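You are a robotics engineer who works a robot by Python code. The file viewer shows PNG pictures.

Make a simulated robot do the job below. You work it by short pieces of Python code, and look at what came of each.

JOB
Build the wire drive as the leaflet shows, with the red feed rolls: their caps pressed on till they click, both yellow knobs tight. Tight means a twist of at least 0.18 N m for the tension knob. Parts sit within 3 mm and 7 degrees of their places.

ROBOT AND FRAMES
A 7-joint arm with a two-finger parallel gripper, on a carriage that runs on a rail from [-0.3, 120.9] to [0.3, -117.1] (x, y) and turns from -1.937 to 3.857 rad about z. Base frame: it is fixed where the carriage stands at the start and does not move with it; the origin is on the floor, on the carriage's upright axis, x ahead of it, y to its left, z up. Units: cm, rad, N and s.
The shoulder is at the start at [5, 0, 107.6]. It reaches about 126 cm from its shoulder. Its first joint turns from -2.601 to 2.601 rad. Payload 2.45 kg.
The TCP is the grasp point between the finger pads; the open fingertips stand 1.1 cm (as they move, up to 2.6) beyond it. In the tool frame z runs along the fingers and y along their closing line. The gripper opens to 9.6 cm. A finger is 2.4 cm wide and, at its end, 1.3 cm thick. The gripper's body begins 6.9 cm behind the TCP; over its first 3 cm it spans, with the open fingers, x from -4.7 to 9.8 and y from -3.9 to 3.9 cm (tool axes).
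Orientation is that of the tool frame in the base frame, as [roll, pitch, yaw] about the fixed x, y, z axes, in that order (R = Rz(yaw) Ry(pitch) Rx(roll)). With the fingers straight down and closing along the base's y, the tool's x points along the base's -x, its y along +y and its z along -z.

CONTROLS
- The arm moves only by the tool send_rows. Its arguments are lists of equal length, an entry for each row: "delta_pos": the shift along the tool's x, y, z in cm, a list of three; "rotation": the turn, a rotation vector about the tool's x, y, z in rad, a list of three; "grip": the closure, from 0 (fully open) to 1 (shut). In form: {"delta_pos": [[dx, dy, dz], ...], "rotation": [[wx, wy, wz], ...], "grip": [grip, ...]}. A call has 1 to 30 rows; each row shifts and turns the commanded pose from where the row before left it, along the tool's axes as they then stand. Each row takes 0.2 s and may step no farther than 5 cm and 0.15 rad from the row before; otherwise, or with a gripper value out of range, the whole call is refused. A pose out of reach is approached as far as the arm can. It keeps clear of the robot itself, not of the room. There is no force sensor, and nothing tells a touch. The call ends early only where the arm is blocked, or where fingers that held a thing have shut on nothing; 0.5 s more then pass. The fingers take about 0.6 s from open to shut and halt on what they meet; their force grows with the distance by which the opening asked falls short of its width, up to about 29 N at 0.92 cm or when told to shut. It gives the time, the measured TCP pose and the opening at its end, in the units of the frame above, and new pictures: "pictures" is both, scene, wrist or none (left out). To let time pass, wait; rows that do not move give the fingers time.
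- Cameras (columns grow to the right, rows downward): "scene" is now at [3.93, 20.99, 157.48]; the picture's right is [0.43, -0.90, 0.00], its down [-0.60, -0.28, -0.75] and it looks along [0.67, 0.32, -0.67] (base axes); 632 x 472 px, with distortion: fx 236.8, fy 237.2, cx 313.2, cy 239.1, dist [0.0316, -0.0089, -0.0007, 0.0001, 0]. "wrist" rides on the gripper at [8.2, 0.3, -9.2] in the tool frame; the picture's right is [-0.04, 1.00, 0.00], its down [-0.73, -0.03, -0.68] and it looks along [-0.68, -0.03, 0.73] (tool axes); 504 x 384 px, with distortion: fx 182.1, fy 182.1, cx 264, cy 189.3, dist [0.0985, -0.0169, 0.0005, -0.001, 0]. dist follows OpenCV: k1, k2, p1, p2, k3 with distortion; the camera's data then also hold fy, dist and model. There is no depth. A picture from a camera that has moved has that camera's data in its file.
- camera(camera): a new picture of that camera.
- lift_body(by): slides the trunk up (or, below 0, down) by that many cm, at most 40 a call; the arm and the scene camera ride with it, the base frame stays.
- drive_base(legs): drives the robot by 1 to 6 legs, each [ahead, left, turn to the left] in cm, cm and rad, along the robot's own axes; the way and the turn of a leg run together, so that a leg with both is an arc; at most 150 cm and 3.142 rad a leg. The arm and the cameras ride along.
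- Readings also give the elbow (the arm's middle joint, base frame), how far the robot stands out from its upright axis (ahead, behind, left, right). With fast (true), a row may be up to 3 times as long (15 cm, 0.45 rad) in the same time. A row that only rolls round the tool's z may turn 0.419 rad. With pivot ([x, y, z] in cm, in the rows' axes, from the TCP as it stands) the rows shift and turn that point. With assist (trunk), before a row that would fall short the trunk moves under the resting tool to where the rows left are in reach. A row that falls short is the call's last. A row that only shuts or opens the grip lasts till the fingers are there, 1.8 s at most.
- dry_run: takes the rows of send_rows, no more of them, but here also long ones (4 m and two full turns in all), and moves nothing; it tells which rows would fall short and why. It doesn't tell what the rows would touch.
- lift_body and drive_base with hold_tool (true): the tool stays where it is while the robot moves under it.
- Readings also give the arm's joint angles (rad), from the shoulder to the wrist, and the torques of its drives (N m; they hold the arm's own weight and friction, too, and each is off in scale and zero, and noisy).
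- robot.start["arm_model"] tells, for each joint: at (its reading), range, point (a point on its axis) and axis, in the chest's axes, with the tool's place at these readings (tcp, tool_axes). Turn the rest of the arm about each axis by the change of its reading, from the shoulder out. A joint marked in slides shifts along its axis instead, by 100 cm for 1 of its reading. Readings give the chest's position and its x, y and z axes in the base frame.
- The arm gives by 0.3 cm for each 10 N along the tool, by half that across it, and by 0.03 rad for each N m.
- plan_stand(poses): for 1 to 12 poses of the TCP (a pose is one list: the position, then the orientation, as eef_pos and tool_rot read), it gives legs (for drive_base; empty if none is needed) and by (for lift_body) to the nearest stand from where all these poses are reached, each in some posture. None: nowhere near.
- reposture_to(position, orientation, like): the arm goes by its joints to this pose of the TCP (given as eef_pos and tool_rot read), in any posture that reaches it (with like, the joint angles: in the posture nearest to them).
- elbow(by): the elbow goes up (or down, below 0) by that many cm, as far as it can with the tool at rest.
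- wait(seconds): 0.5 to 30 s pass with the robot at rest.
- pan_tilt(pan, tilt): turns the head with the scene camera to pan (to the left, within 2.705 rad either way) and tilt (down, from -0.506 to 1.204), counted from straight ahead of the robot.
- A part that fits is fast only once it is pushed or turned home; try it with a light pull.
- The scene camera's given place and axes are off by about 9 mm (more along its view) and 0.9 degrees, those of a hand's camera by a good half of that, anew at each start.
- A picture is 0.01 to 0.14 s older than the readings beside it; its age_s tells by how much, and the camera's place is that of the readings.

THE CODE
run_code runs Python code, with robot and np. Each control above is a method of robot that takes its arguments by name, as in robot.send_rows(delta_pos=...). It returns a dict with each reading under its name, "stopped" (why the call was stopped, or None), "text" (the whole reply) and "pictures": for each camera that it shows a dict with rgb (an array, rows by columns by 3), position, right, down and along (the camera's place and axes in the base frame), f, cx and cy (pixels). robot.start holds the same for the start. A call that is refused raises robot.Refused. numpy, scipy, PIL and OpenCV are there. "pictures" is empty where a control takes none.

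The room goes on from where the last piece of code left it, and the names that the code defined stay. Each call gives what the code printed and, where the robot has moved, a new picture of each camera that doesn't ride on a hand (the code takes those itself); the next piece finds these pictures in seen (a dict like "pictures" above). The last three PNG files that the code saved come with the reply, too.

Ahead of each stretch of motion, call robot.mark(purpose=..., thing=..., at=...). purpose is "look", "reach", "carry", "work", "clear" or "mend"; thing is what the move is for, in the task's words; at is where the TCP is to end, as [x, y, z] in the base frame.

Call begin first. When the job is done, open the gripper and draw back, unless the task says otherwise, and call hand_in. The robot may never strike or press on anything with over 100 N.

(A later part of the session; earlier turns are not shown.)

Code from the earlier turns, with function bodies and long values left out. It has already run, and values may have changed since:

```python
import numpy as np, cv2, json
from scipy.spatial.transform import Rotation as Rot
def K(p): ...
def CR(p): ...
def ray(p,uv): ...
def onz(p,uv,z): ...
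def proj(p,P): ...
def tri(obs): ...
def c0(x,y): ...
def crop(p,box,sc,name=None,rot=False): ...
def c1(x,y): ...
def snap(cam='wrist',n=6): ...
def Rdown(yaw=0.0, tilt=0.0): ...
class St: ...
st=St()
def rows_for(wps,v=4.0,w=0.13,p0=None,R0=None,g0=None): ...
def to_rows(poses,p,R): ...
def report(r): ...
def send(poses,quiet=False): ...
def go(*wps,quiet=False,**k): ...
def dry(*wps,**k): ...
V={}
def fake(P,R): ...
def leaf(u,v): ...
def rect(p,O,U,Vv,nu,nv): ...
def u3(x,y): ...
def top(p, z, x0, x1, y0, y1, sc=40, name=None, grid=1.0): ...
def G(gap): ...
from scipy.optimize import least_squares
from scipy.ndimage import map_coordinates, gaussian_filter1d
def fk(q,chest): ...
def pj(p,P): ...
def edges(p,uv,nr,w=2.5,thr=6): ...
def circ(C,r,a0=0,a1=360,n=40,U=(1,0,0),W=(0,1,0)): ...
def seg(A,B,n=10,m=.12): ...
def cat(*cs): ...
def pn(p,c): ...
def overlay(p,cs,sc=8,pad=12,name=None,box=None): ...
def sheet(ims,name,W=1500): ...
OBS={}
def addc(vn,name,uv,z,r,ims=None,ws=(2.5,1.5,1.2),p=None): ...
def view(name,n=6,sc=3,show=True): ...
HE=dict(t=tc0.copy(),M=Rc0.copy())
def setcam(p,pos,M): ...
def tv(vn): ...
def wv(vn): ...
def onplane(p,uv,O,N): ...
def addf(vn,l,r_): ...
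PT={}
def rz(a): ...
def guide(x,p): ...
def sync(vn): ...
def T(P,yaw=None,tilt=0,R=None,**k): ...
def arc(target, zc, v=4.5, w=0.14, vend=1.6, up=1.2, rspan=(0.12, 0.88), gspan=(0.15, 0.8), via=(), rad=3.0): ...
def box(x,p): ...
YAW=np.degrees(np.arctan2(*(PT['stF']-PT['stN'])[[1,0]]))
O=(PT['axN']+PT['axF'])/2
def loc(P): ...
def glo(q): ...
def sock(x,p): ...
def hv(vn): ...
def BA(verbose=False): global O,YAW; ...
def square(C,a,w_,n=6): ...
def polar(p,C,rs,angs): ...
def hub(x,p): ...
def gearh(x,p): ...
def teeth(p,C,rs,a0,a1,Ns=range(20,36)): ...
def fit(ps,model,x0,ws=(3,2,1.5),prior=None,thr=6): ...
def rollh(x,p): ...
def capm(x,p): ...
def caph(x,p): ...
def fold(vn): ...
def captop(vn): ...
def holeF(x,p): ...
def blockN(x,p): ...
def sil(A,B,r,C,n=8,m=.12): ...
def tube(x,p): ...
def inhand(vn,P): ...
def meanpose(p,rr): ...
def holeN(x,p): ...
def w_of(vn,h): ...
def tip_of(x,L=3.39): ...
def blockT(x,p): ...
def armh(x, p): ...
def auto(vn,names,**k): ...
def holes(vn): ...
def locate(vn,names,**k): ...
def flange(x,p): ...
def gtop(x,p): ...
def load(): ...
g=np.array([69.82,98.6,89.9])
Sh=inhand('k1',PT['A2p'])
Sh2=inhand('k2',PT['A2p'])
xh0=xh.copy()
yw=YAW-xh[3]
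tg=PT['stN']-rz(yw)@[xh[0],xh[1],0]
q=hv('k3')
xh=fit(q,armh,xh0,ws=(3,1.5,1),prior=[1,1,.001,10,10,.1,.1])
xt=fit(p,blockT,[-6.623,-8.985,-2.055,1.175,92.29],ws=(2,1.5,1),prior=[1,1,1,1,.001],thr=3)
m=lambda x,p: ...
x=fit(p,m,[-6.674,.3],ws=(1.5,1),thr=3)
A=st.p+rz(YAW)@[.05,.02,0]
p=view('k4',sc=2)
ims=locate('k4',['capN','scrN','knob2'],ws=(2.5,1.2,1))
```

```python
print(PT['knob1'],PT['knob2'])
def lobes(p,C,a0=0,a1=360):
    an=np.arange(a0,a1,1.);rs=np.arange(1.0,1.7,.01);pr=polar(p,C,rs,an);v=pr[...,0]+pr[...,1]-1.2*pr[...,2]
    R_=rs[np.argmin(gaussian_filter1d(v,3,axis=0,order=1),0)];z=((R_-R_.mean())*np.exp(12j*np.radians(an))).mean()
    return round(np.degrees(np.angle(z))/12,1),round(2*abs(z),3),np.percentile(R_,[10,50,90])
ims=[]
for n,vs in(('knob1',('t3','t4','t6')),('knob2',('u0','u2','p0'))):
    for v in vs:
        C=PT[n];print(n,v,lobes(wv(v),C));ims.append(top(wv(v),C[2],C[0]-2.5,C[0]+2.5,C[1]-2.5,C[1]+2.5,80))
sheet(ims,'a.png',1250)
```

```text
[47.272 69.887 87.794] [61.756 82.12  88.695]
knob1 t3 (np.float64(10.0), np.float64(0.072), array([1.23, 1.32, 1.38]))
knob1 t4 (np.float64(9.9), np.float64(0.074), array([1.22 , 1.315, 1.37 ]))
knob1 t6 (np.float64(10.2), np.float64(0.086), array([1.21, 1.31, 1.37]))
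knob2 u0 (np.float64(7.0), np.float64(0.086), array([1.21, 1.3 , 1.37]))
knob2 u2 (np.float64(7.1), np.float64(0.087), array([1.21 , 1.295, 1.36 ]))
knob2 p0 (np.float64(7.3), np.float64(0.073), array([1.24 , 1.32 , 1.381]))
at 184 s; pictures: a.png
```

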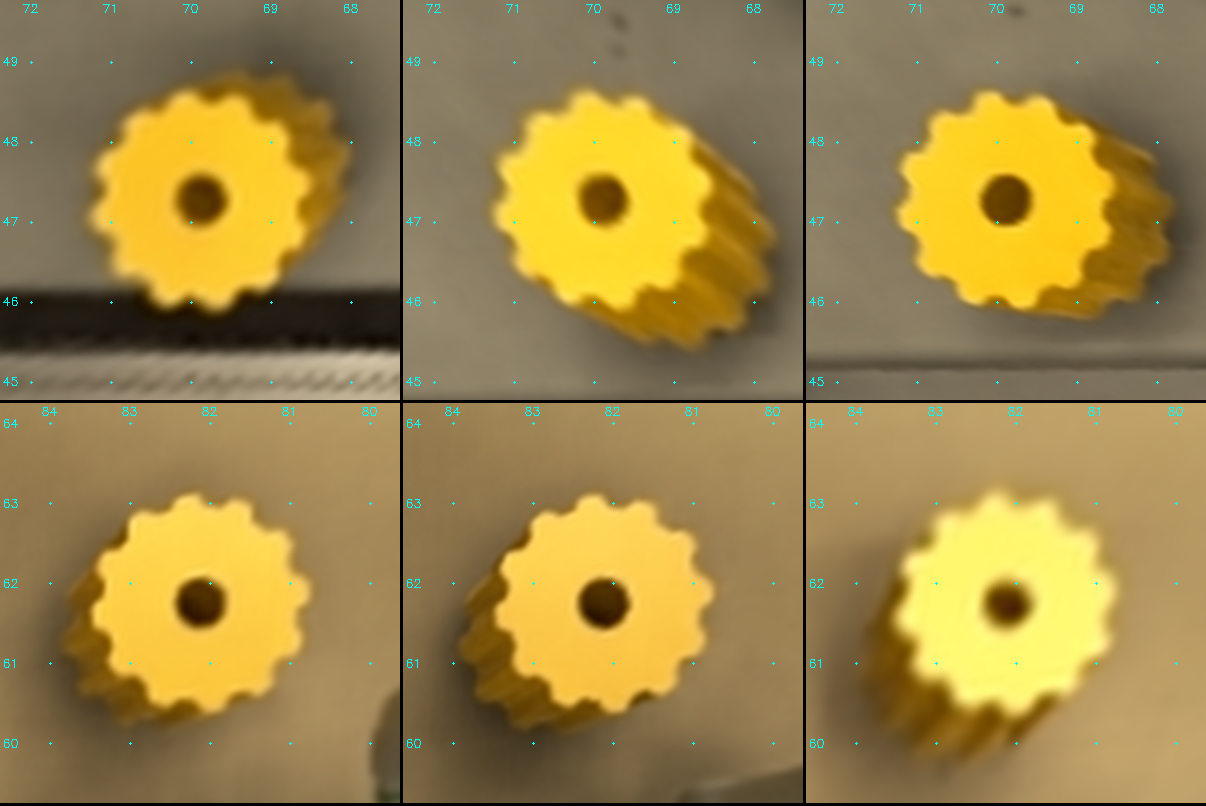

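```python
robot.mark(purpose='clear',thing='second pressure arm',at=[55.8,56.5,97.5])
go(dict(p=st.p+[0,0,.45]),dict(g=G(2.9)),quiet=True)
st.p=st.p+[0,.05,.1]
g=PT['knob1']+[0,0,1.42]
robot.mark(purpose='reach',thing='first yellow knob',at=list(g))
send(arc(T(g+[0,0,3.0],85,g=G(4.0)),98.3,v=3.5,rspan=(.15,.95),gspan=(.3,.8),rad=2.0))
p=view('n0',sc=2);ims=locate('n0',['knob1','scrN','knob2'],ws=(3,1.2,1));sheet(ims,'a.png')
```

```text
t 187.8 cmd [47.272 69.887 92.214] err [-0.022  0.213 -0.014] rot err [-0.002 -0.     0.002] gap 3.86 stop None
   q [-0.621, 1.689, 0.03, 0.033, -0.002, -1.689, -0.866] tau [-0.44, 20.58, 4.05, 7.06, -0.2, -0.11, 0.09]
  mean-cmd [-0.03   0.239 -0.041] [-2.933 -1.239  1.238]
  n0 knob1 d [0.042 0.086] r 0.313 res 0.04
  n0 scrN d [0.    0.073] r 0.461 res 0.20
  n0 knob2 d [0.01  0.043] r 0.295 res 0.06
n0 P [47.199 70.026 92.207] loc [-14.091   7.848  91.96 ] d [-0.043 -0.1    0.033] [-0.386 -0.191  0.539] res px [0.047 0.227 0.005]
at 188 s; pictures: scene, n0.png, a.png
```

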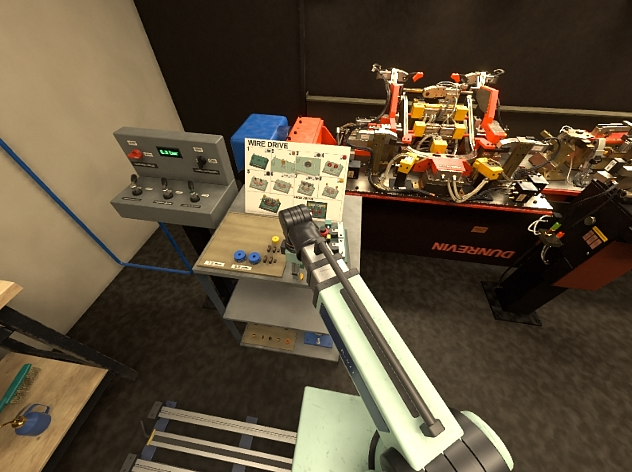

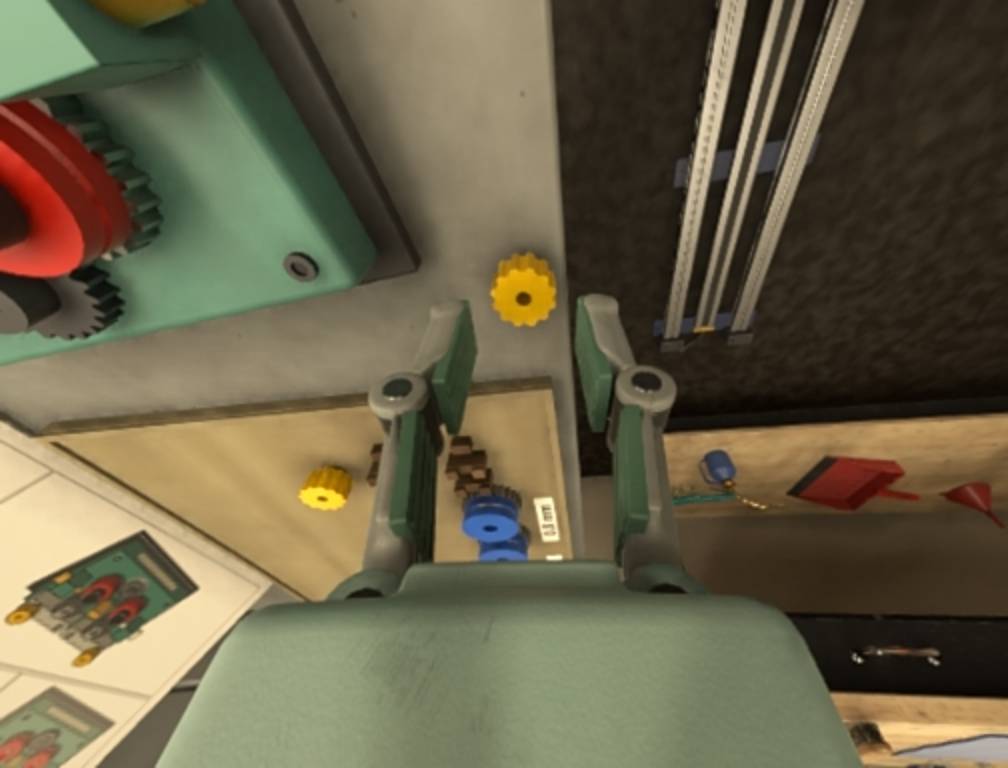

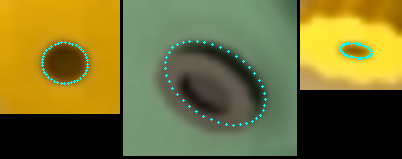

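```python
fold('n0')
robot.mark(purpose='reach',thing='first yellow knob',at=list(g))
gg=g+(st.p-g)*[.3,.3,0]
go(T(gg+[0,0,2],85,n=2),T(gg,85,n=2))
p=view('n1',show=False);locate('n1',['knob1','scrN','knob2'],ws=(2.5,1.2,1));e=(g-V['n1']['P'])*[1,1,0];print(e)
assert np.linalg.norm(e)<.3
go(dict(p=st.p+e*.7),dict(g=1.0))
p=view('n2',show=False);locate('n2',['knob1','scrN','knob2'],ws=(2.5,1.2,1));Sh=inhand('n2',PT['knob1']);del OBS['n2','knob1']
def knobh(x,p): return circ(x[:3],x[3],n=24)
q=hv('n2');xh=fit(q,knobh,[*Sh,.31],ws=(2,1.5,1),prior=[1,1,.001,.1]);print(xh,fit.res,lobes(q,xh[:3],-60,60));xh0=xh.copy()
overlay(q,[knobh(xh,q)],7,40,'a.png')
assert 2.4<st.r['finger_gap']<2.9
fold('n2');yw=175;tg=PT['stN']-rz(yw)@[xh[0],xh[1],0];zc=PT['stN'][2]-(xh[2]-2.0);print('contact z',zc)
robot.mark(purpose='carry',thing='first yellow knob',at=[tg[0],tg[1],zc-1])
send(arc(T([tg[0],tg[1],zc+.6],yw),99,v=2.5,vend=.8,up=1.0,rspan=(.1,.92),rad=2.5))
p=view('n3')
```

```text
t 189.1 cmd [47.25  69.929 89.214] err [-0.03   0.071 -0.044] rot err [-0.002 -0.     0.001] gap 3.86 stop None
   q [-0.618, 1.632, 0.028, 0.031, -0.002, -1.632, -0.867] tau [-0.23, 20.64, 1.99, 3.97, -0.17, -0.14, 0.06]
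  mean-cmd [ 0.018  0.045 -0.058] [-2.967 -1.663 -0.786]
  n1 knob1 d [-0.071  0.037] r 0.316 res 0.05
  n1 scrN d [-0.13  0.01] r 0.470 res 0.30
  n1 knob2 d [-0.069 -0.009] r 0.301 res 0.05
n1 P [47.337 69.916 89.19 ] loc [-13.969   7.721  88.943] d [ 0.068 -0.058  0.034] [-1.13   0.098  1.991] res px [0.036 0.354 0.048]
[-0.064 -0.029  0.   ]
t 189.8 cmd [47.205 69.909 89.214] err [ 0.165  0.061 -0.164] rot err [-0.002 -0.     0.001] gap 2.65 stop None
   q [-0.618, 1.632, 0.028, 0.031, -0.002, -1.63, -0.869] tau [-0.23, 20.77, 1.95, 3.82, -0.23, -0.19, 0.03]
  mean-cmd [ 0.126  0.066 -0.13 ] [-2.343 -1.991  0.307]
  n2 knob1 d [0.043 0.087] r 0.317 res 0.05
  n2 scrN d [-0.101  0.097] r 0.468 res 0.30
  n2 knob2 d [-0.086  0.009] r 0.292 res 0.05
n2 P [47.282 69.794 89.21 ] loc [-14.039   7.608  88.963] d [-0.05  -0.18   0.125] [-1.784  1.02  -0.029] res px [0.075 0.581 0.063]
[ 0.097  0.014 -1.415  0.324] 0.053549651236435916 (np.float64(-14.6), np.float64(0.079), array([1.21 , 1.285, 1.38 ]))
contact z 96.96627112008444
t 193.3 cmd [55.782 56.481 97.566] err [-0.062  0.139 -0.036] rot err [0.009 0.004 0.001] gap 2.65 stop None
   q [-0.316, 1.782, 0.042, 0.045, 0.009, -1.784, -2.742] tau [-0.31, 21.66, 6.63, 10.33, -0.25, -0.08, 0.13]
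  mean-cmd [-0.06   0.213 -0.097] [8.84  3.709 1.795]
at 193 s; pictures: scene, a.png, n3.png
```

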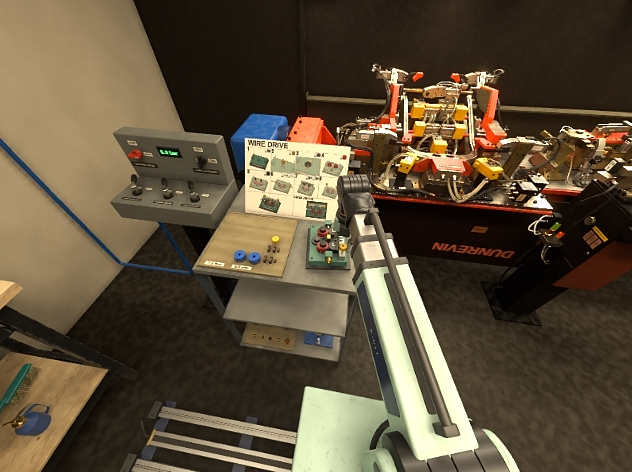

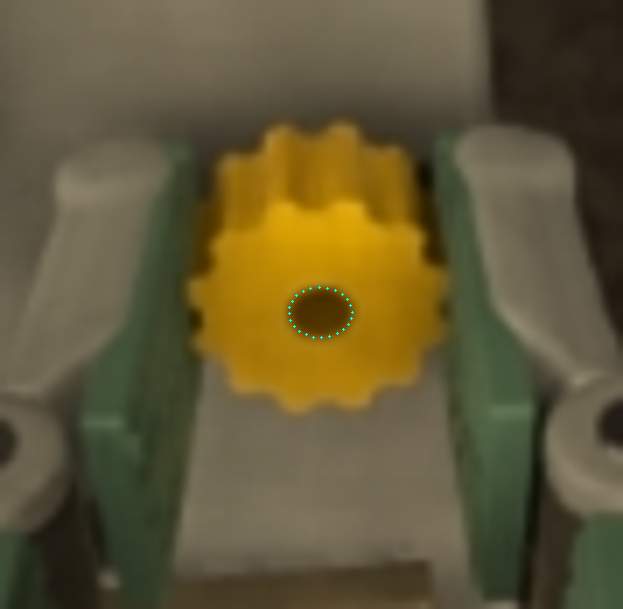

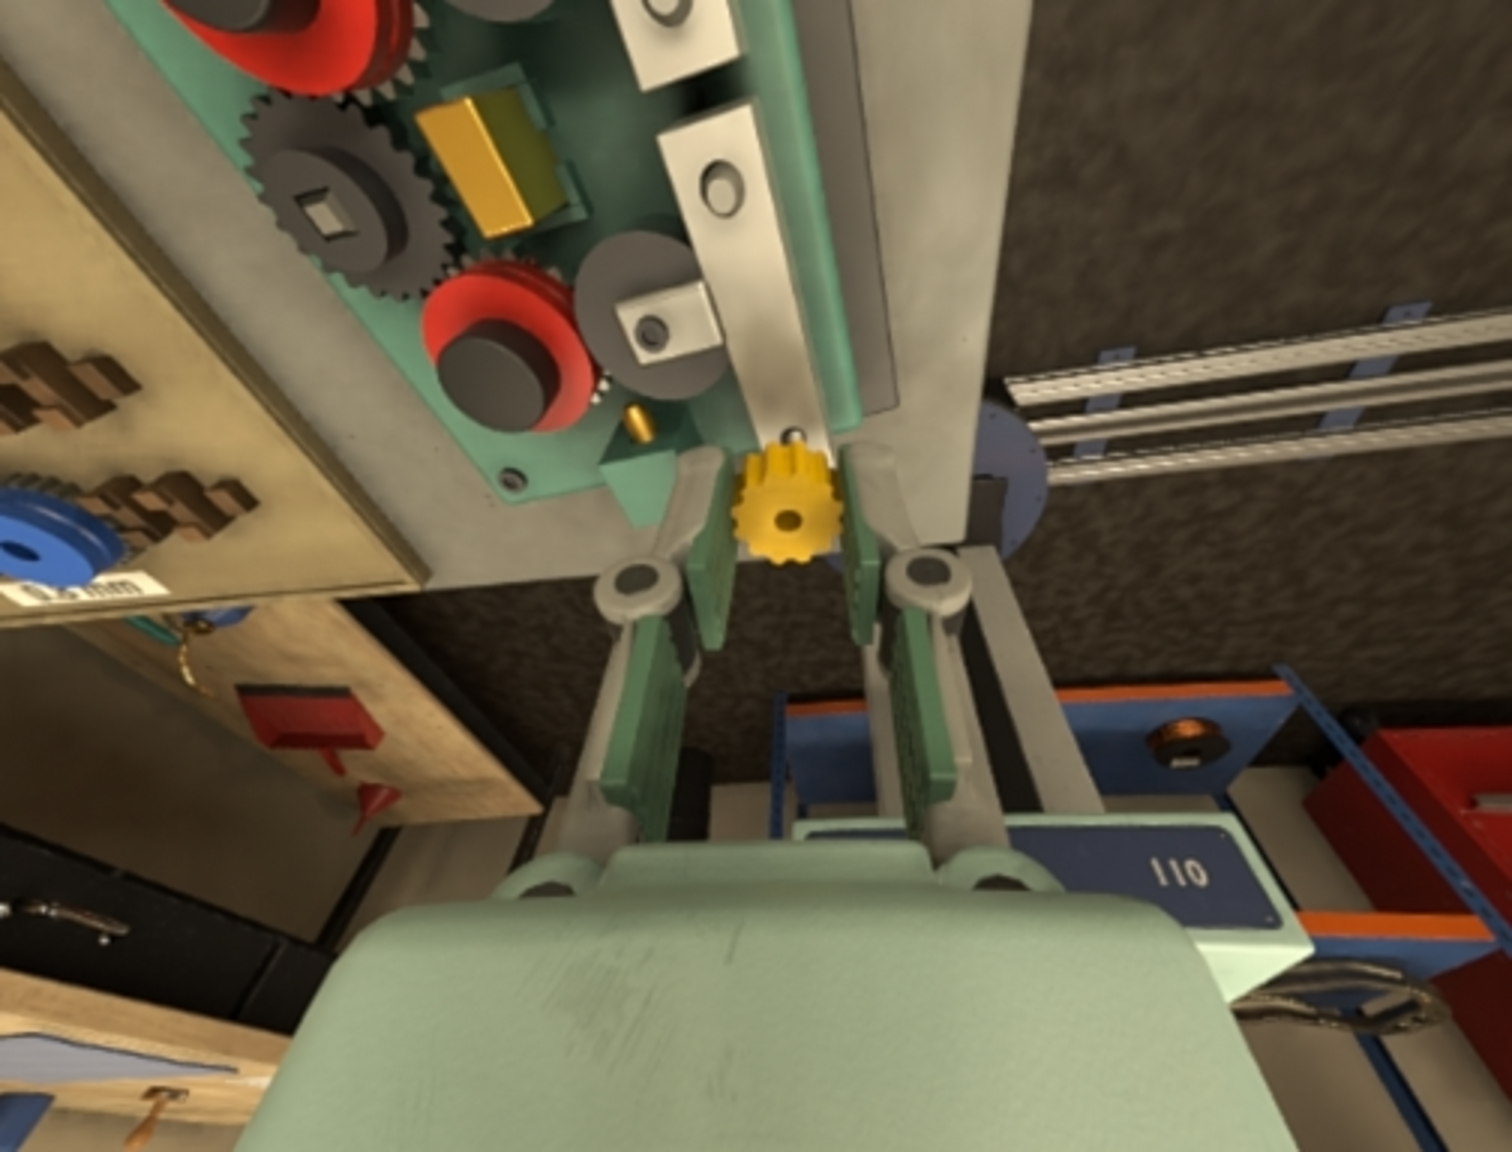

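```python
LN=['pvN','capN','sq','scrN','blue1']
ims=locate('n3',LN,ws=(2.5,1.2,1));ims=locate('n3',LN,ws=(1.2,1,1))
q=hv('n3');xh=fit(q,knobh,xh0,ws=(2,1.5,1),prior=[1,1,.001,.1]);print(xh)
def kerr(vn,stud): e=w_of(vn,xh[:3]-[0,0,2.0])-PT[stud];print('knob bottom - stud top',e,'tilt',V[vn]['R'].apply([0,0,-1])[:2]*1e3);return e
e=kerr('n3','stN');fold('n3');assert np.linalg.norm(e[:2])<.4
go(dict(p=st.p-e*[.75,.75,0]-[0,0,e[2]-.2],R=Rot.from_rotvec([.002,.001,0])*Rdown(yw),n=2))
p=view('n4',show=False);locate('n4',LN,ws=(2.5,1.2,1));ims+=locate('n4',LN,ws=(1.2,1,1));e=kerr('n4','stN')
sheet(ims+[overlay(wv('n4'),[circ(PT['stN']-[0,0,1.4],.34,n=16),circ(PT['stN']-[0,0,1.0],.3,n=16)],10,30)],'a.png')
```

```text
n3 pvN d [-0.003  0.017] r 0.407 res 0.36
  n3 capN d [-0.215  0.138] r 1.193 res 0.11
  n3 scrN d [-0.121  0.058] r 0.480 res 0.15
  n3 blue1 d [-0.124  0.043] r 0.505 res 0.06
  sq [0.034 0.132] 0.5550403446254526 0.1963019049477191
n3 P [55.711 56.702 97.362] loc [-7.349 -6.453 97.115] d [-0.011  0.008 -0.108] [ 1.915  0.35  -3.489] res px [0.028 2.341 2.035 0.412 0.058]
  n3 pvN d [-0.021 -0.031] r 0.391 res 0.34
  n3 capN d [-0.167  0.084] r 1.187 res 0.10
  n3 scrN d [-0.048  0.027] r 0.479 res 0.14
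  n3 blue1 d [ 0.    -0.006] r 0.505 res 0.06
  sq [0.019 0.036] 0.5693080728323955 0.8391668568939706
n3 P [55.728 56.728 97.315] loc [-7.328 -6.43  97.069] d [ 0.006  0.034 -0.154] [ 2.728  1.021 -2.715] res px [0.048 2.013 1.081 0.286 0.08 ]
[ 0.095  0.011 -1.415  0.324]
knob bottom - stud top [-0.068  0.289  0.35 ] tilt [  4.71  -11.576]
t 194.1 cmd [55.78  56.511 97.166] err [-0.09  -0.091  0.134] rot err [-0.003  0.001  0.001] gap 2.65 stop None
   q [-0.314, 1.778, 0.042, 0.045, 0.0, -1.782, -2.744] tau [-0.04, 21.58, 6.38, 9.9, -0.16, -0.1, 0.0]
  mean-cmd [-0.042 -0.056  0.063] [-2.895  1.03   0.45 ]
  n4 pvN d [-0.009  0.043] r 0.407 res 0.38
  n4 capN d [-0.208  0.148] r 1.190 res 0.12
  n4 scrN d [-0.103  0.059] r 0.481 res 0.14
blue1 out
  sq [0.03  0.131] 0.5572979397960953 0.11393244852423597
n4 P [55.725 56.434 97.075] loc [-7.369 -6.721 96.828] d [-0.012 -0.021 -0.153] [0.033 0.645 0.462] res px [0.038 2.432 0.582 0.863]
  n4 pvN d [-0.012 -0.014] r 0.402 res 0.32
  n4 capN d [-0.163  0.026] r 1.179 res 0.11
  n4 scrN d [-0.035 -0.069] r 0.478 res 0.14
blue1 out
  sq [-0.022  0.001] 0.5723984873109007 0.8756389117898815
n4 P [55.735 56.46  97.064] loc [-7.356 -6.696 96.817] d [-0.003  0.005 -0.164] [-0.268  0.627 -0.954] res px [0.014 2.002 0.148 0.519]
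knob bottom - stud top [-0.055 -0.023  0.098] tilt [2.658 1.162]
at 194 s; pictures: scene, a.png
```

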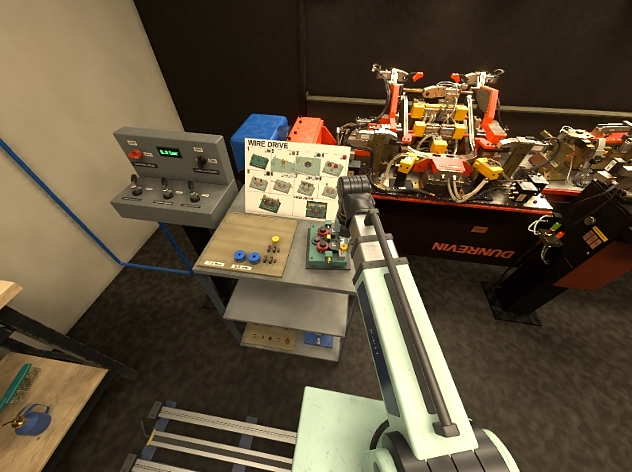

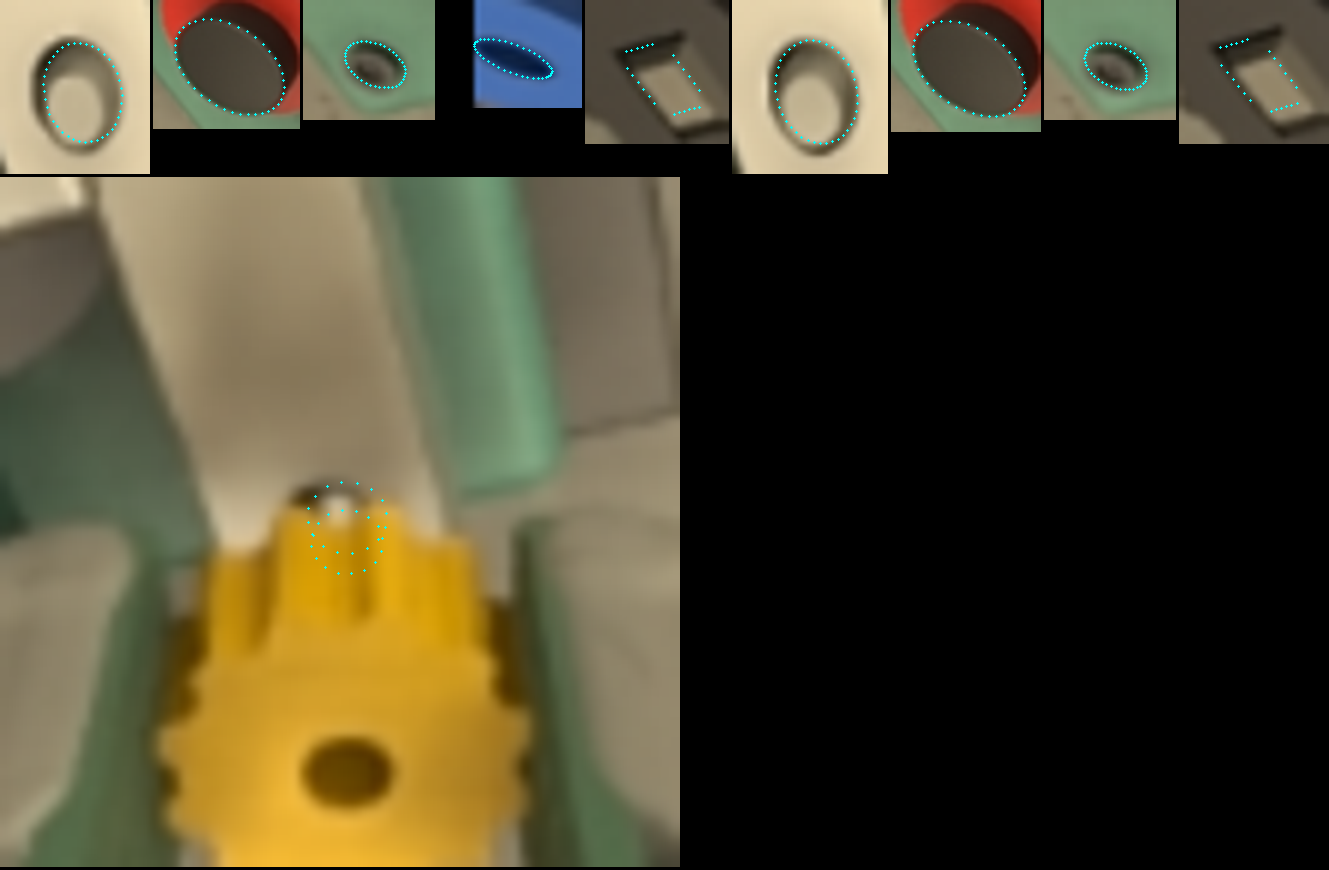

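```python
ZA=91.88
CYL=[(3.613,0,91.7,93.03,1.19),(-3.613,0,91.7,93.03,1.19),(3.613,0,89.5,91.73,2.0),(-3.613,0,89.5,91.73,2.0),(-.008,2.21,90.3,91.42,1.1),(3.62,-4.0,89.5,ZA,1.95),(-3.6,-4.0,89.5,ZA,1.95)]
BOX=[(6.635,9.0,-3.23,-.88,89.5,92.29),(-8.99,-6.62,-3.23,-.88,89.5,92.29),(-.94,.985,-2.645,-1.55,89.5,92.48),(.28,8.58,-7.68,-5.67,89.5,ZA),(-8.56,-.26,-7.68,-5.67,89.5,ZA),(2.9,4.3,-5.75,-3.3,91.9,92.25),(-4.3,-2.9,-5.75,-3.3,91.9,92.25),(9,10.5,-2.85,-1.25,90.2,91.8),(-10.5,-9,-2.85,-1.25,90.2,91.8)]
KN=[]
def asm_curves():
    cs=[circ([c[0],c[1],c[3]],c[4]-(.018 if i<2 else 0),n=36) for i,c in enumerate(CYL[:4])]+[square([-.008,2.21,91.425],0,.54,3)]
    for b in BOX[:5]:
        c=[[b[0],b[2],b[5]],[b[1],b[2],b[5]],[b[1],b[3],b[5]],[b[0],b[3],b[5]]]
        cs+=[seg(c[i],c[(i+1)%4],int(3+2.5*np.linalg.norm(np.subtract(c[i],c[(i+1)%4]))),.1) for i in range(4)]
    return cat(*cs)
def visible(p,L,gap):
    C=loc(p['position']);d=C-L;d/=d[:,2:3];ok=np.ones(len(L),bool)
    for h in np.arange(.08,4,.08):
        Q=L+d*h
        for x,y,z0,z1,r_ in CYL+KN: ok&=~((np.hypot(Q[:,0]-x,Q[:,1]-y)<r_+.2)&(Q[:,2]>z0)&(Q[:,2]<z1))
        for b in BOX: ok&=~((Q[:,0]>b[0]-.15)&(Q[:,0]<b[1]+.15)&(Q[:,1]>b[2]-.15)&(Q[:,1]<b[3]+.15)&(Q[:,2]>b[4])&(Q[:,2]<b[5]))
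    uv=pj(p,O+L@rz(YAW).T);u,v=uv.T
    ok&=(u>4)&(u<500)&(v>4)&(v<272)&~((v>140)&(abs(u-262)<(24+gap*6.5+np.clip(v-150,0,45)*.6+np.clip(v-200,0,99)*.25)))
    return ok
def locate2(vn,d0=(0,0,0),ws=(3,2,1.5,1,1),name=None):
    p=V[vn];L,Tn=asm_curves();c=(O+L@rz(YAW).T,Tn@rz(YAW).T);d=np.r_[d0,0,0,0].astype(float)
    def cam(d): R=Rot.from_rotvec(d[3:])*p['R0'];return setcam(p,p['P0']+d[:3]+R.apply(HE['t']),R.as_matrix()@HE['M'])
    vis=visible(cam(d),L,p['gap']);c=(c[0][vis],c[1][vis])
    for w_ in ws:
        uv,nr=pn(cam(d),c);e,ok=edges(p,uv,nr,w_,8);raw=lambda d:((pj(cam(d),c[0])-e)*nr).sum(1)[ok];wt=1
        for k in(1,.5,.3,.3): d=least_squares(lambda d:np.r_[raw(d)*wt/.6,d[:3]/.12,d[3:]/.0018],d,x_scale='jac').x;wt=1/np.sqrt(1+(raw(d)/k)**2)
    p['P']=p['P0']+d[:3];p['R']=Rot.from_rotvec(d[3:])*p['R0']
    print(vn,'P',p['P'],'loc',loc(p['P']),'d',d[:3],d[3:]*1e3,'n',ok.sum(),'res %.2f'%np.median(abs(raw(d))))
    if name: overlay(cam(d),[c],4,10,name)
locate2('n3',(.15,-.1,0));kerr('n3','stN')
locate2('n4',(.15,-.1,0),name='a.png');e=kerr('n4','stN')
locate2('k4',name='b.png');print('k4 knob-free check');locate2('a6')
```

```text
n3 P [55.877 56.543 97.514] loc [-7.204 -6.632 97.267] d [ 0.155 -0.151  0.045] [ 0.175 -0.227  0.558] n 176 res 0.37
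knob bottom - stud top [0.084 0.095 0.548] tilt [ 3.494 -9.01 ]
n4 P [55.901 56.277 97.299] loc [-7.214 -6.899 97.052] d [ 0.164 -0.178  0.071] [ 0.365 -0.246  0.612] n 179 res 0.38
knob bottom - stud top [ 0.115 -0.203  0.333] tilt [1.784 0.532]
k4 P [55.888 56.638 92.867] loc [-7.182 -6.539 92.62 ] d [ 0.125 -0.006 -0.163] [-0.022  0.13  -0.196] n 99 res 0.26
k4 knob-free check
a6 P [70.219 58.307 92.955] loc [ 7.245 -6.712 92.708] d [-0.002 -0.08  -0.001] [-0.833  1.021 -3.527] n 134 res 0.29
at 194 s; pictures: a.png, b.png
```

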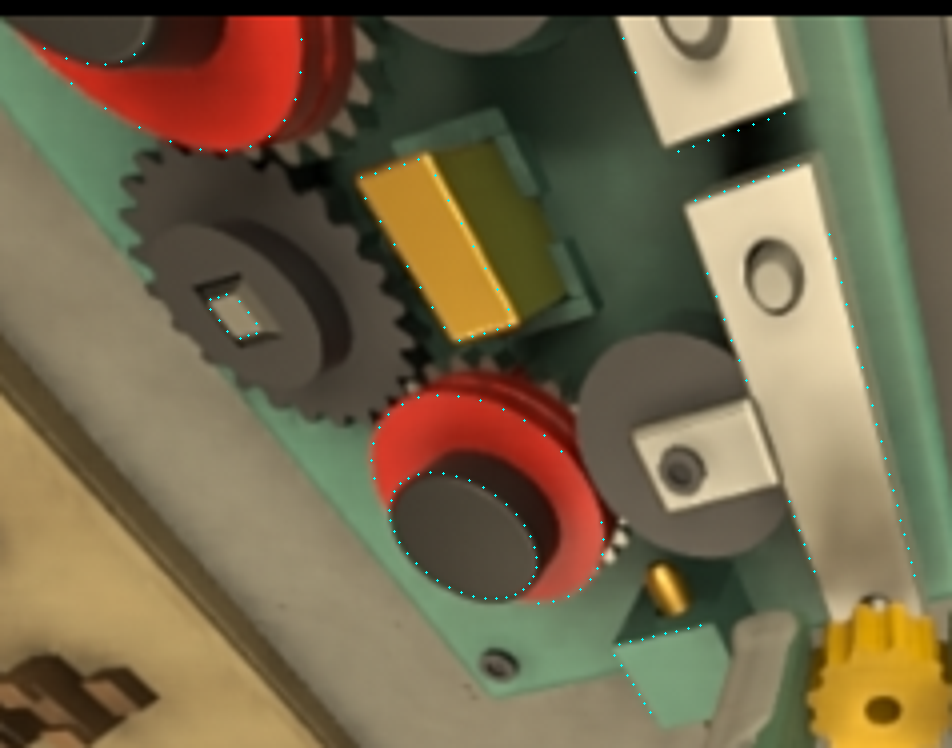

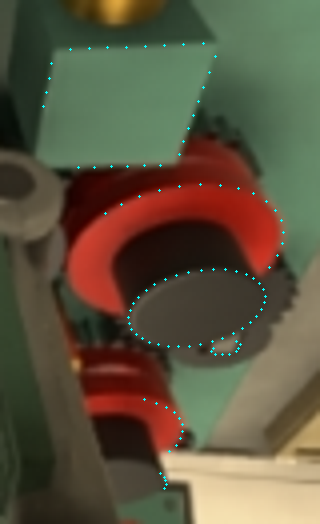

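```python
def caproll(vn,sx):
    p=wv(vn);C=glo([sx*3.613,0,91.73]);a=np.degrees(np.arctan2(*(p['position']-C)[[1,0]]))
    m=lambda x,p:cat(circ([x[0],x[1],C[2]],x[2],a-110,a+110,40),circ([x[0],x[1],C[2]+x[3]],x[4],n=40),circ([x[0],x[1],C[2]+x[5]],x[4]*1.02,a-60,a+60,14))
    x=fit(p,m,[C[0],C[1],2,1.3,1.175,.03],ws=(2.5,1.5,1),thr=4);print(vn,sx,loc([x[0],x[1],C[2]]),x[2:],'res %.2f'%fit.res);return overlay(p,[m(x,p)],5,5)
ims=[caproll(v,sx) for v,sx in(('n4',-1),('n3',-1),('k3',-1),('k4',-1),('t3',-1),('e16',-1),('e7',-1),('a6',1),('a5',1),('e2',1))]
sheet(ims,'a.png')
p=wv('n4')
m=lambda x,p:cat(seg(glo([-7,x[0]-x[1],ZA]),glo([-.4,x[2]-x[1],ZA]),15),seg(glo([-7,x[0]+x[1],ZA]),glo([-.4,x[2]+x[1],ZA]),15),seg(glo([x[3],-7.6,ZA]),glo([x[3],-5.7,ZA])),seg(glo([x[4],-7.6,ZA]),glo([x[4],-5.7,ZA])))
print(fit(p,m,[-6.58,1,-6.62,-.28,.35],ws=(2,1.5,1)))
```

```text
n4 -1 [-3.62  -0.026 91.73 ] [2.033 1.396 1.185 0.186] res 0.24
n3 -1 [-3.62  -0.024 91.73 ] [2.035 1.399 1.184 0.192] res 0.28
k3 -1 [-3.658 -0.037 91.73 ] [1.959 1.423 1.191 0.219] res 0.14
k4 -1 [-3.653 -0.023 91.73 ] [1.975 1.369 1.192 0.159] res 0.13
t3 -1 [-3.575 -0.004 91.73 ] [2.008 1.317 1.188 0.029] res 0.13
e16 -1 [-3.591 -0.01  91.73 ] [2.003 1.284 1.19  0.03 ] res 0.19
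e7 -1 [-3.561  0.012 91.73 ] [2.008 1.42  1.172 0.136] res 0.16
a6 1 [ 3.616  0.013 91.73 ] [2.009 1.276 1.189 0.022] res 0.09
a5 1 [ 3.623  0.026 91.73 ] [1.999 1.251 1.185 0.015] res 0.09
e2 1 [ 3.55  -0.012 91.73 ] [1.957 1.335 1.178 0.102] res 0.13
[-6.645  0.985 -6.661 -0.275  0.367]
at 194 s; pictures: a.png
```

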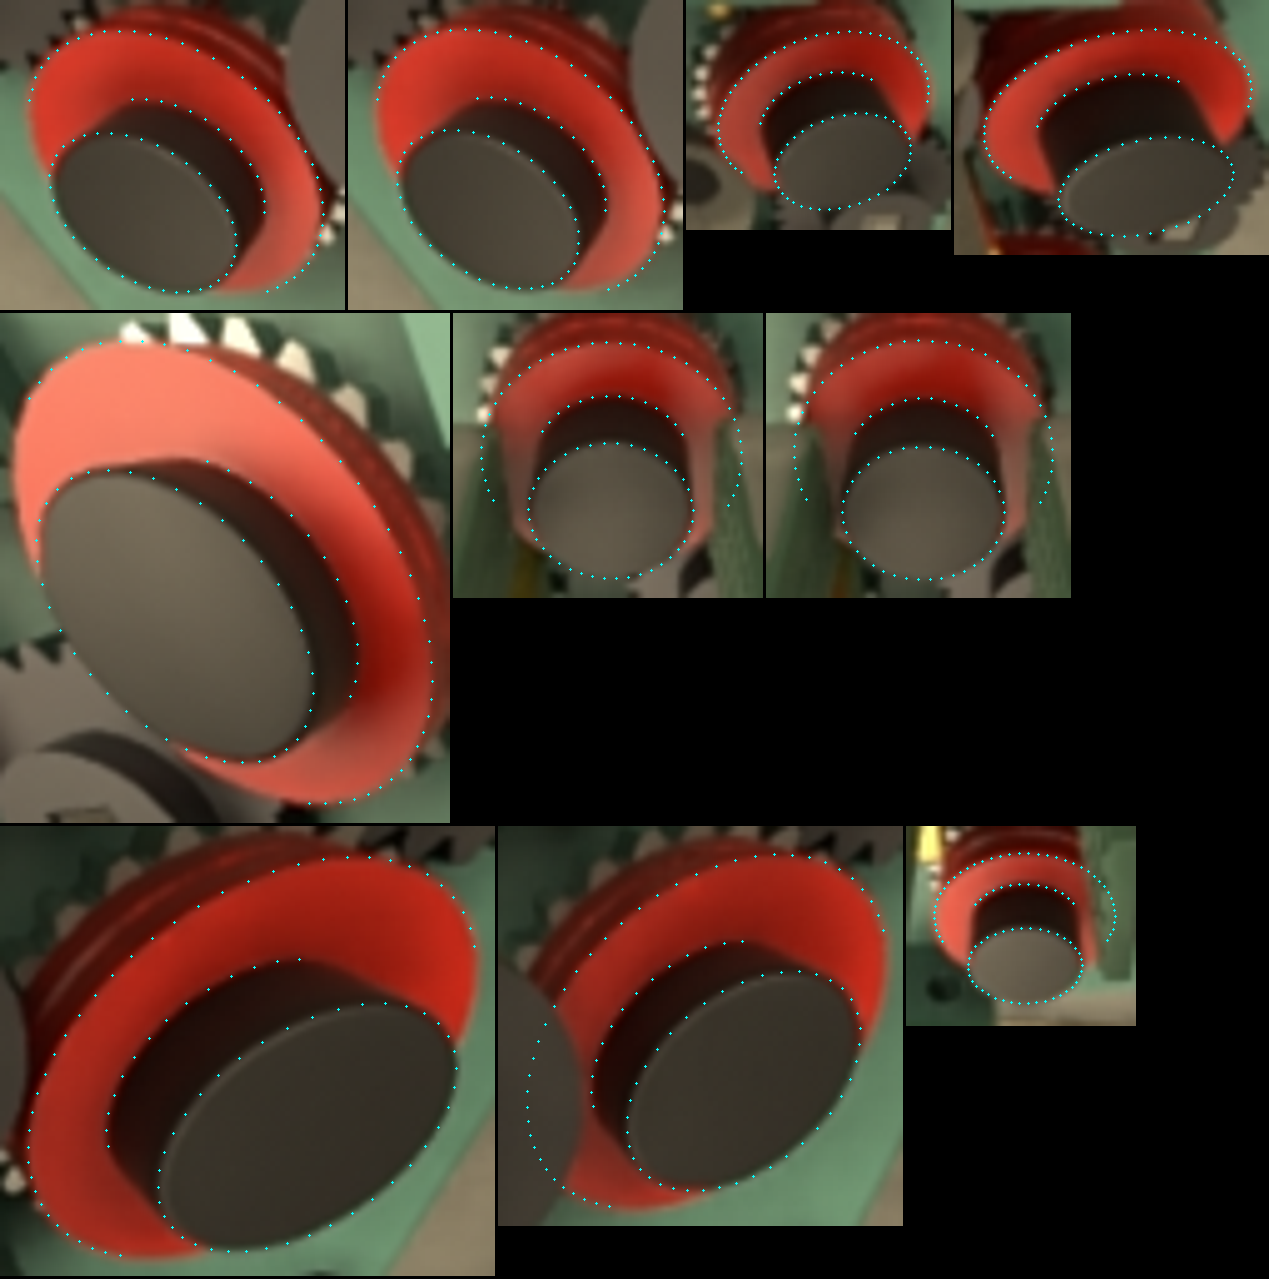

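```python
def rel(vn,sx,show=None):
    p=wv(vn);C=glo([sx*3.613,0,91.73]);a=np.degrees(np.arctan2(*(p['position']-C)[[1,0]]))
    m1=lambda x,p:circ([x[0],x[1],C[2]],x[2],a-125,a+125,50);x1=fit(p,m1,[C[0],C[1],2],ws=(2.5,1.5,1),thr=4,prior=[1,1,.02]);r1=fit.res
    m2=lambda x,p:circ([x[0],x[1],C[2]+1.28],x[2],n=50);x2=fit(p,m2,[x1[0],x1[1],1.18],ws=(3,1.5,1),thr=4);r2=fit.res
    s_=(C+[0,0,1.28]-p['position']);s_=(s_/-s_[2])@rz(YAW);d=np.r_[x2[:2]-x1[:2],0]@rz(YAW)
    print(vn,sx,'offset',d[:2],'per cm of lift',s_[:2],'r %.3f %.3f res %.2f %.2f'%(x1[2],x2[2],r1,r2))
    if show is not None: show.append(overlay(p,[m1(x1,p),m2(x2,p)],4,5))
    return d[:2],s_[:2]
ims=[];R_={v:rel(v,-1,ims) for v in('t3','k3','k4','n3','n4')}
for v in('e16','e7'): rel(v,-1,ims)
for v in('a6','a5'): rel(v,1,ims)
for vs in(('k3','k4','n3','n4'),('t3','k3','k4','n3','n4')):
    M=np.vstack([np.c_[np.eye(2),R_[v][1]] for v in vs]);b=np.concatenate([R_[v][0] for v in vs]);x=np.linalg.lstsq(M,b,rcond=None)[0];print(vs,'dx,dy,dz',x,'res',M@x-b)
sheet(ims,'a.png')
sheet([np.array(crop(V[v],b,8)) for v,b in(('t4',(255,220,305,285)),('t6',(255,170,320,270)),('u0',(250,240,305,285)),('n0',(0,40,80,170)))],'b.png')
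```

```text
t3 -1 offset [0.021 0.011] per cm of lift [0.574 0.087] r 2.006 1.193 res 0.08 0.18
k3 -1 offset [0.078 0.076] per cm of lift [0.898 0.483] r 1.988 1.199 res 0.15 0.13
k4 -1 offset [0.085 0.081] per cm of lift [1.334 0.707] r 1.985 1.204 res 0.10 0.13
n3 -1 offset [-0.123  0.068] per cm of lift [-0.305  0.669] r 2.009 1.205 res 0.10 0.11
n4 -1 offset [-0.115  0.074] per cm of lift [-0.308  0.693] r 2.008 1.204 res 0.09 0.08
e16 -1 offset [ 0.018 -0.009] per cm of lift [ 0.714 -0.045] r 1.987 1.193 res 0.23 0.25
e7 -1 offset [0.104 0.026] per cm of lift [ 0.699 -0.043] r 2.004 1.187 res 0.24 0.22
a6 1 offset [-0.013  0.001] per cm of lift [0.482 0.719] r 2.011 1.187 res 0.13 0.09
a5 1 offset [-0.012 -0.014] per cm of lift [0.37  0.557] r 1.999 1.182 res 0.10 0.09
('k3', 'k4', 'n3', 'n4') dx,dy,dz [-0.072 -0.01   0.133] res [-0.031 -0.021  0.02   0.003  0.01   0.011  0.001  0.008]
('t3', 'k3', 'k4', 'n3', 'n4') dx,dy,dz [-0.069 -0.008  0.132] res [-0.014 -0.007 -0.028 -0.02   0.023  0.004  0.013  0.012  0.005  0.01 ]
at 194 s; pictures: a.png, b.png
```

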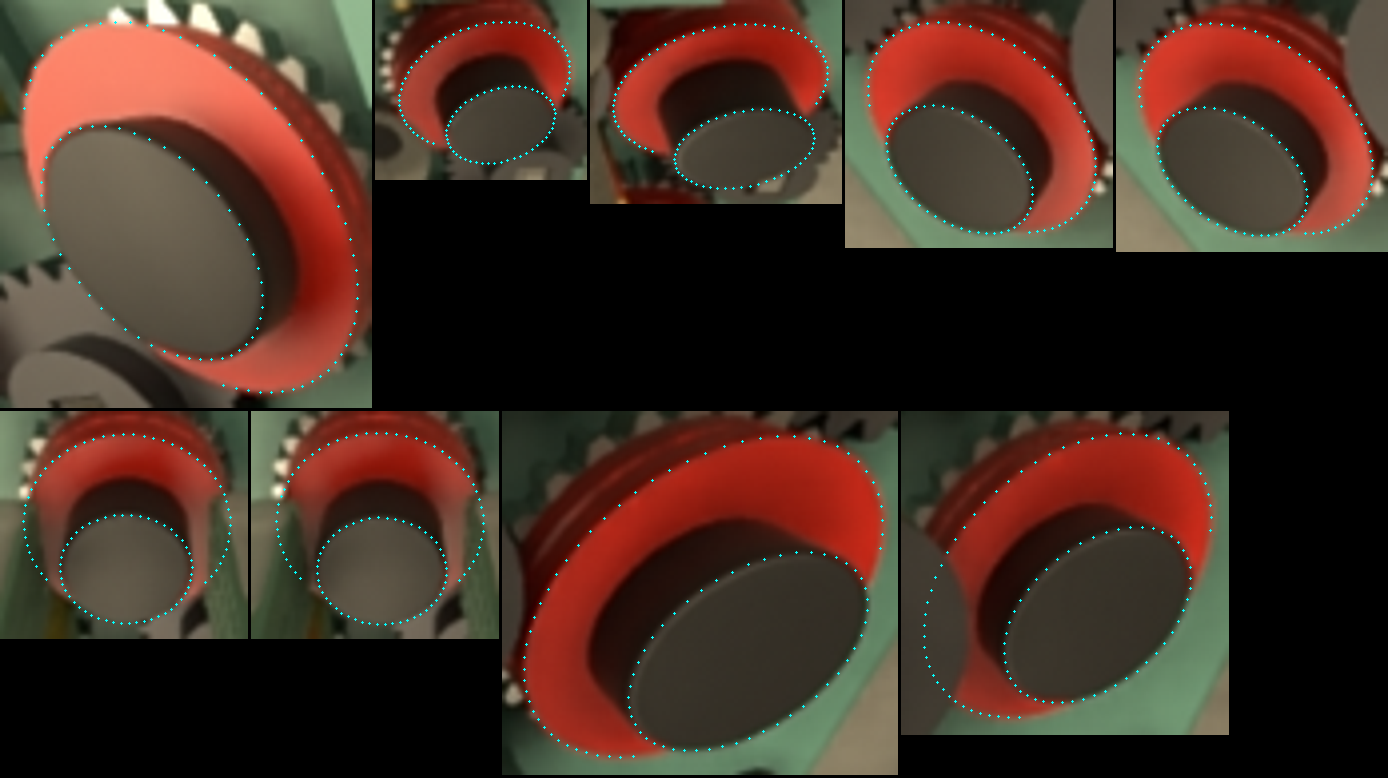

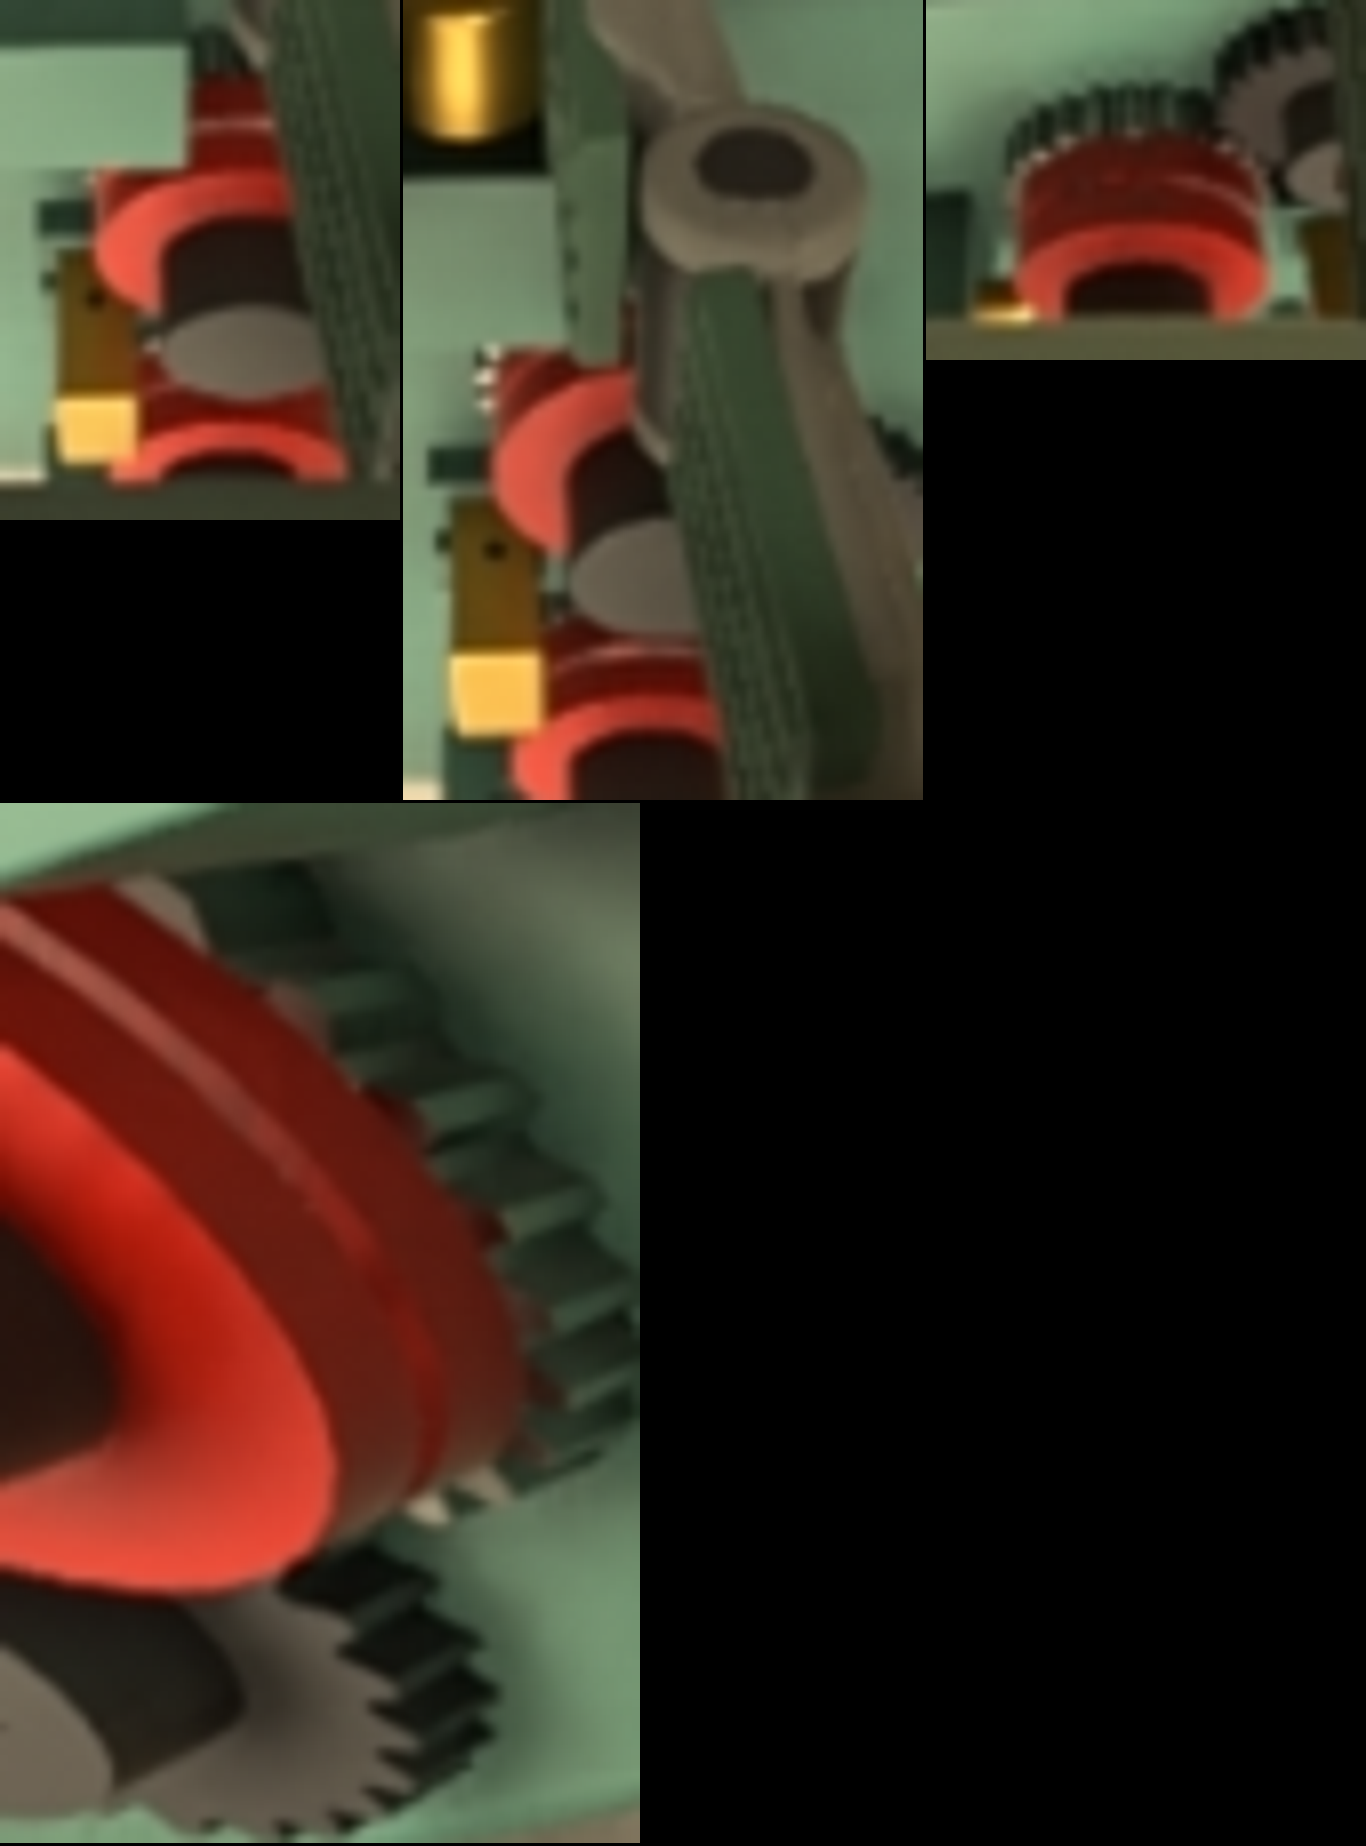

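```python
ims=[]
for vn,ra,ca in(('t4',(165,320),(140,400)),('t6',(200,320),(180,365))):
    p=wv(vn);C=glo([-3.613,0,91.73])
    m1=lambda x,p:circ([x[0],x[1],C[2]],x[2],*ra,30);x1=fit(p,m1,[C[0],C[1],2],ws=(2,1.5,1),thr=4,prior=[1,1,.001])
    m2=lambda x,p:circ([x[0],x[1],C[2]+1.28],x[2],*ca,30);x2=fit(p,m2,[x1[0]+.08,x1[1],1.19],ws=(2,1.5,1),thr=4,prior=[1,1,.01])
    s_=(C+[0,0,1.28]-p['position']);s_=(s_/-s_[2])@rz(YAW);print(vn,(np.r_[x2[:2]-x1[:2],0]@rz(YAW))[:2],s_[:2]);ims.append(overlay(p,[m1(x1,p),m2(x2,p)],10,5))
RC={}
def rollc(vn,sx):
    p=wv(vn);C=glo([sx*3.613,0,91.73]);a=np.degrees(np.arctan2(*(p['position']-C)[[1,0]]))
    x=fit(p,lambda x,p:circ([x[0],x[1],C[2]],x[2],a-125,a+125,50),[C[0],C[1],2],ws=(2.5,1.5,1),thr=4,prior=[1,1,.02]);RC[vn]=np.array([x[0],x[1],C[2]])
def capT(x,p):
    Bc=RC[p['name']]+rz(YAW)@x[:3];n=rz(YAW)@[x[3],x[4],1];n/=np.linalg.norm(n);U=np.cross([0,1,0],n);U/=np.linalg.norm(U);W=np.cross(n,U);a=np.degrees(np.arctan2(*(p['position']-Bc)[[1,0]]))
    return cat(circ(Bc+n*1.25,x[5],n=50,U=U,W=W),circ(Bc,1.2,a-75,a+75,25,U,W))
for sx,vs in((-1,('t3','k3','k4','n3','n4')),(1,('a6','a5','t3'))):
    for v in vs: rollc(v,sx)
    ps=[wv(v) for v in vs];x=fit(ps,capT,[0,0,.08,0,0,1.18],ws=(2.5,1.5,1,1),thr=4);print(sx,x,fit.res);ims+=[overlay(p,[capT(x,p)],5,5) for p in ps]
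sheet(ims,'a.png')
```

```text
t4 [0.26  0.031] [2.045 0.179]
t6 [0.171 0.017] [1.595 0.18 ]
-1 [-0.08   0.001  0.167  0.014 -0.006  1.183] 0.1651714030825293
1 [-0.026 -0.024  0.054  0.004  0.002  1.185] 0.09667081575376738
at 194 s; pictures: a.png
```

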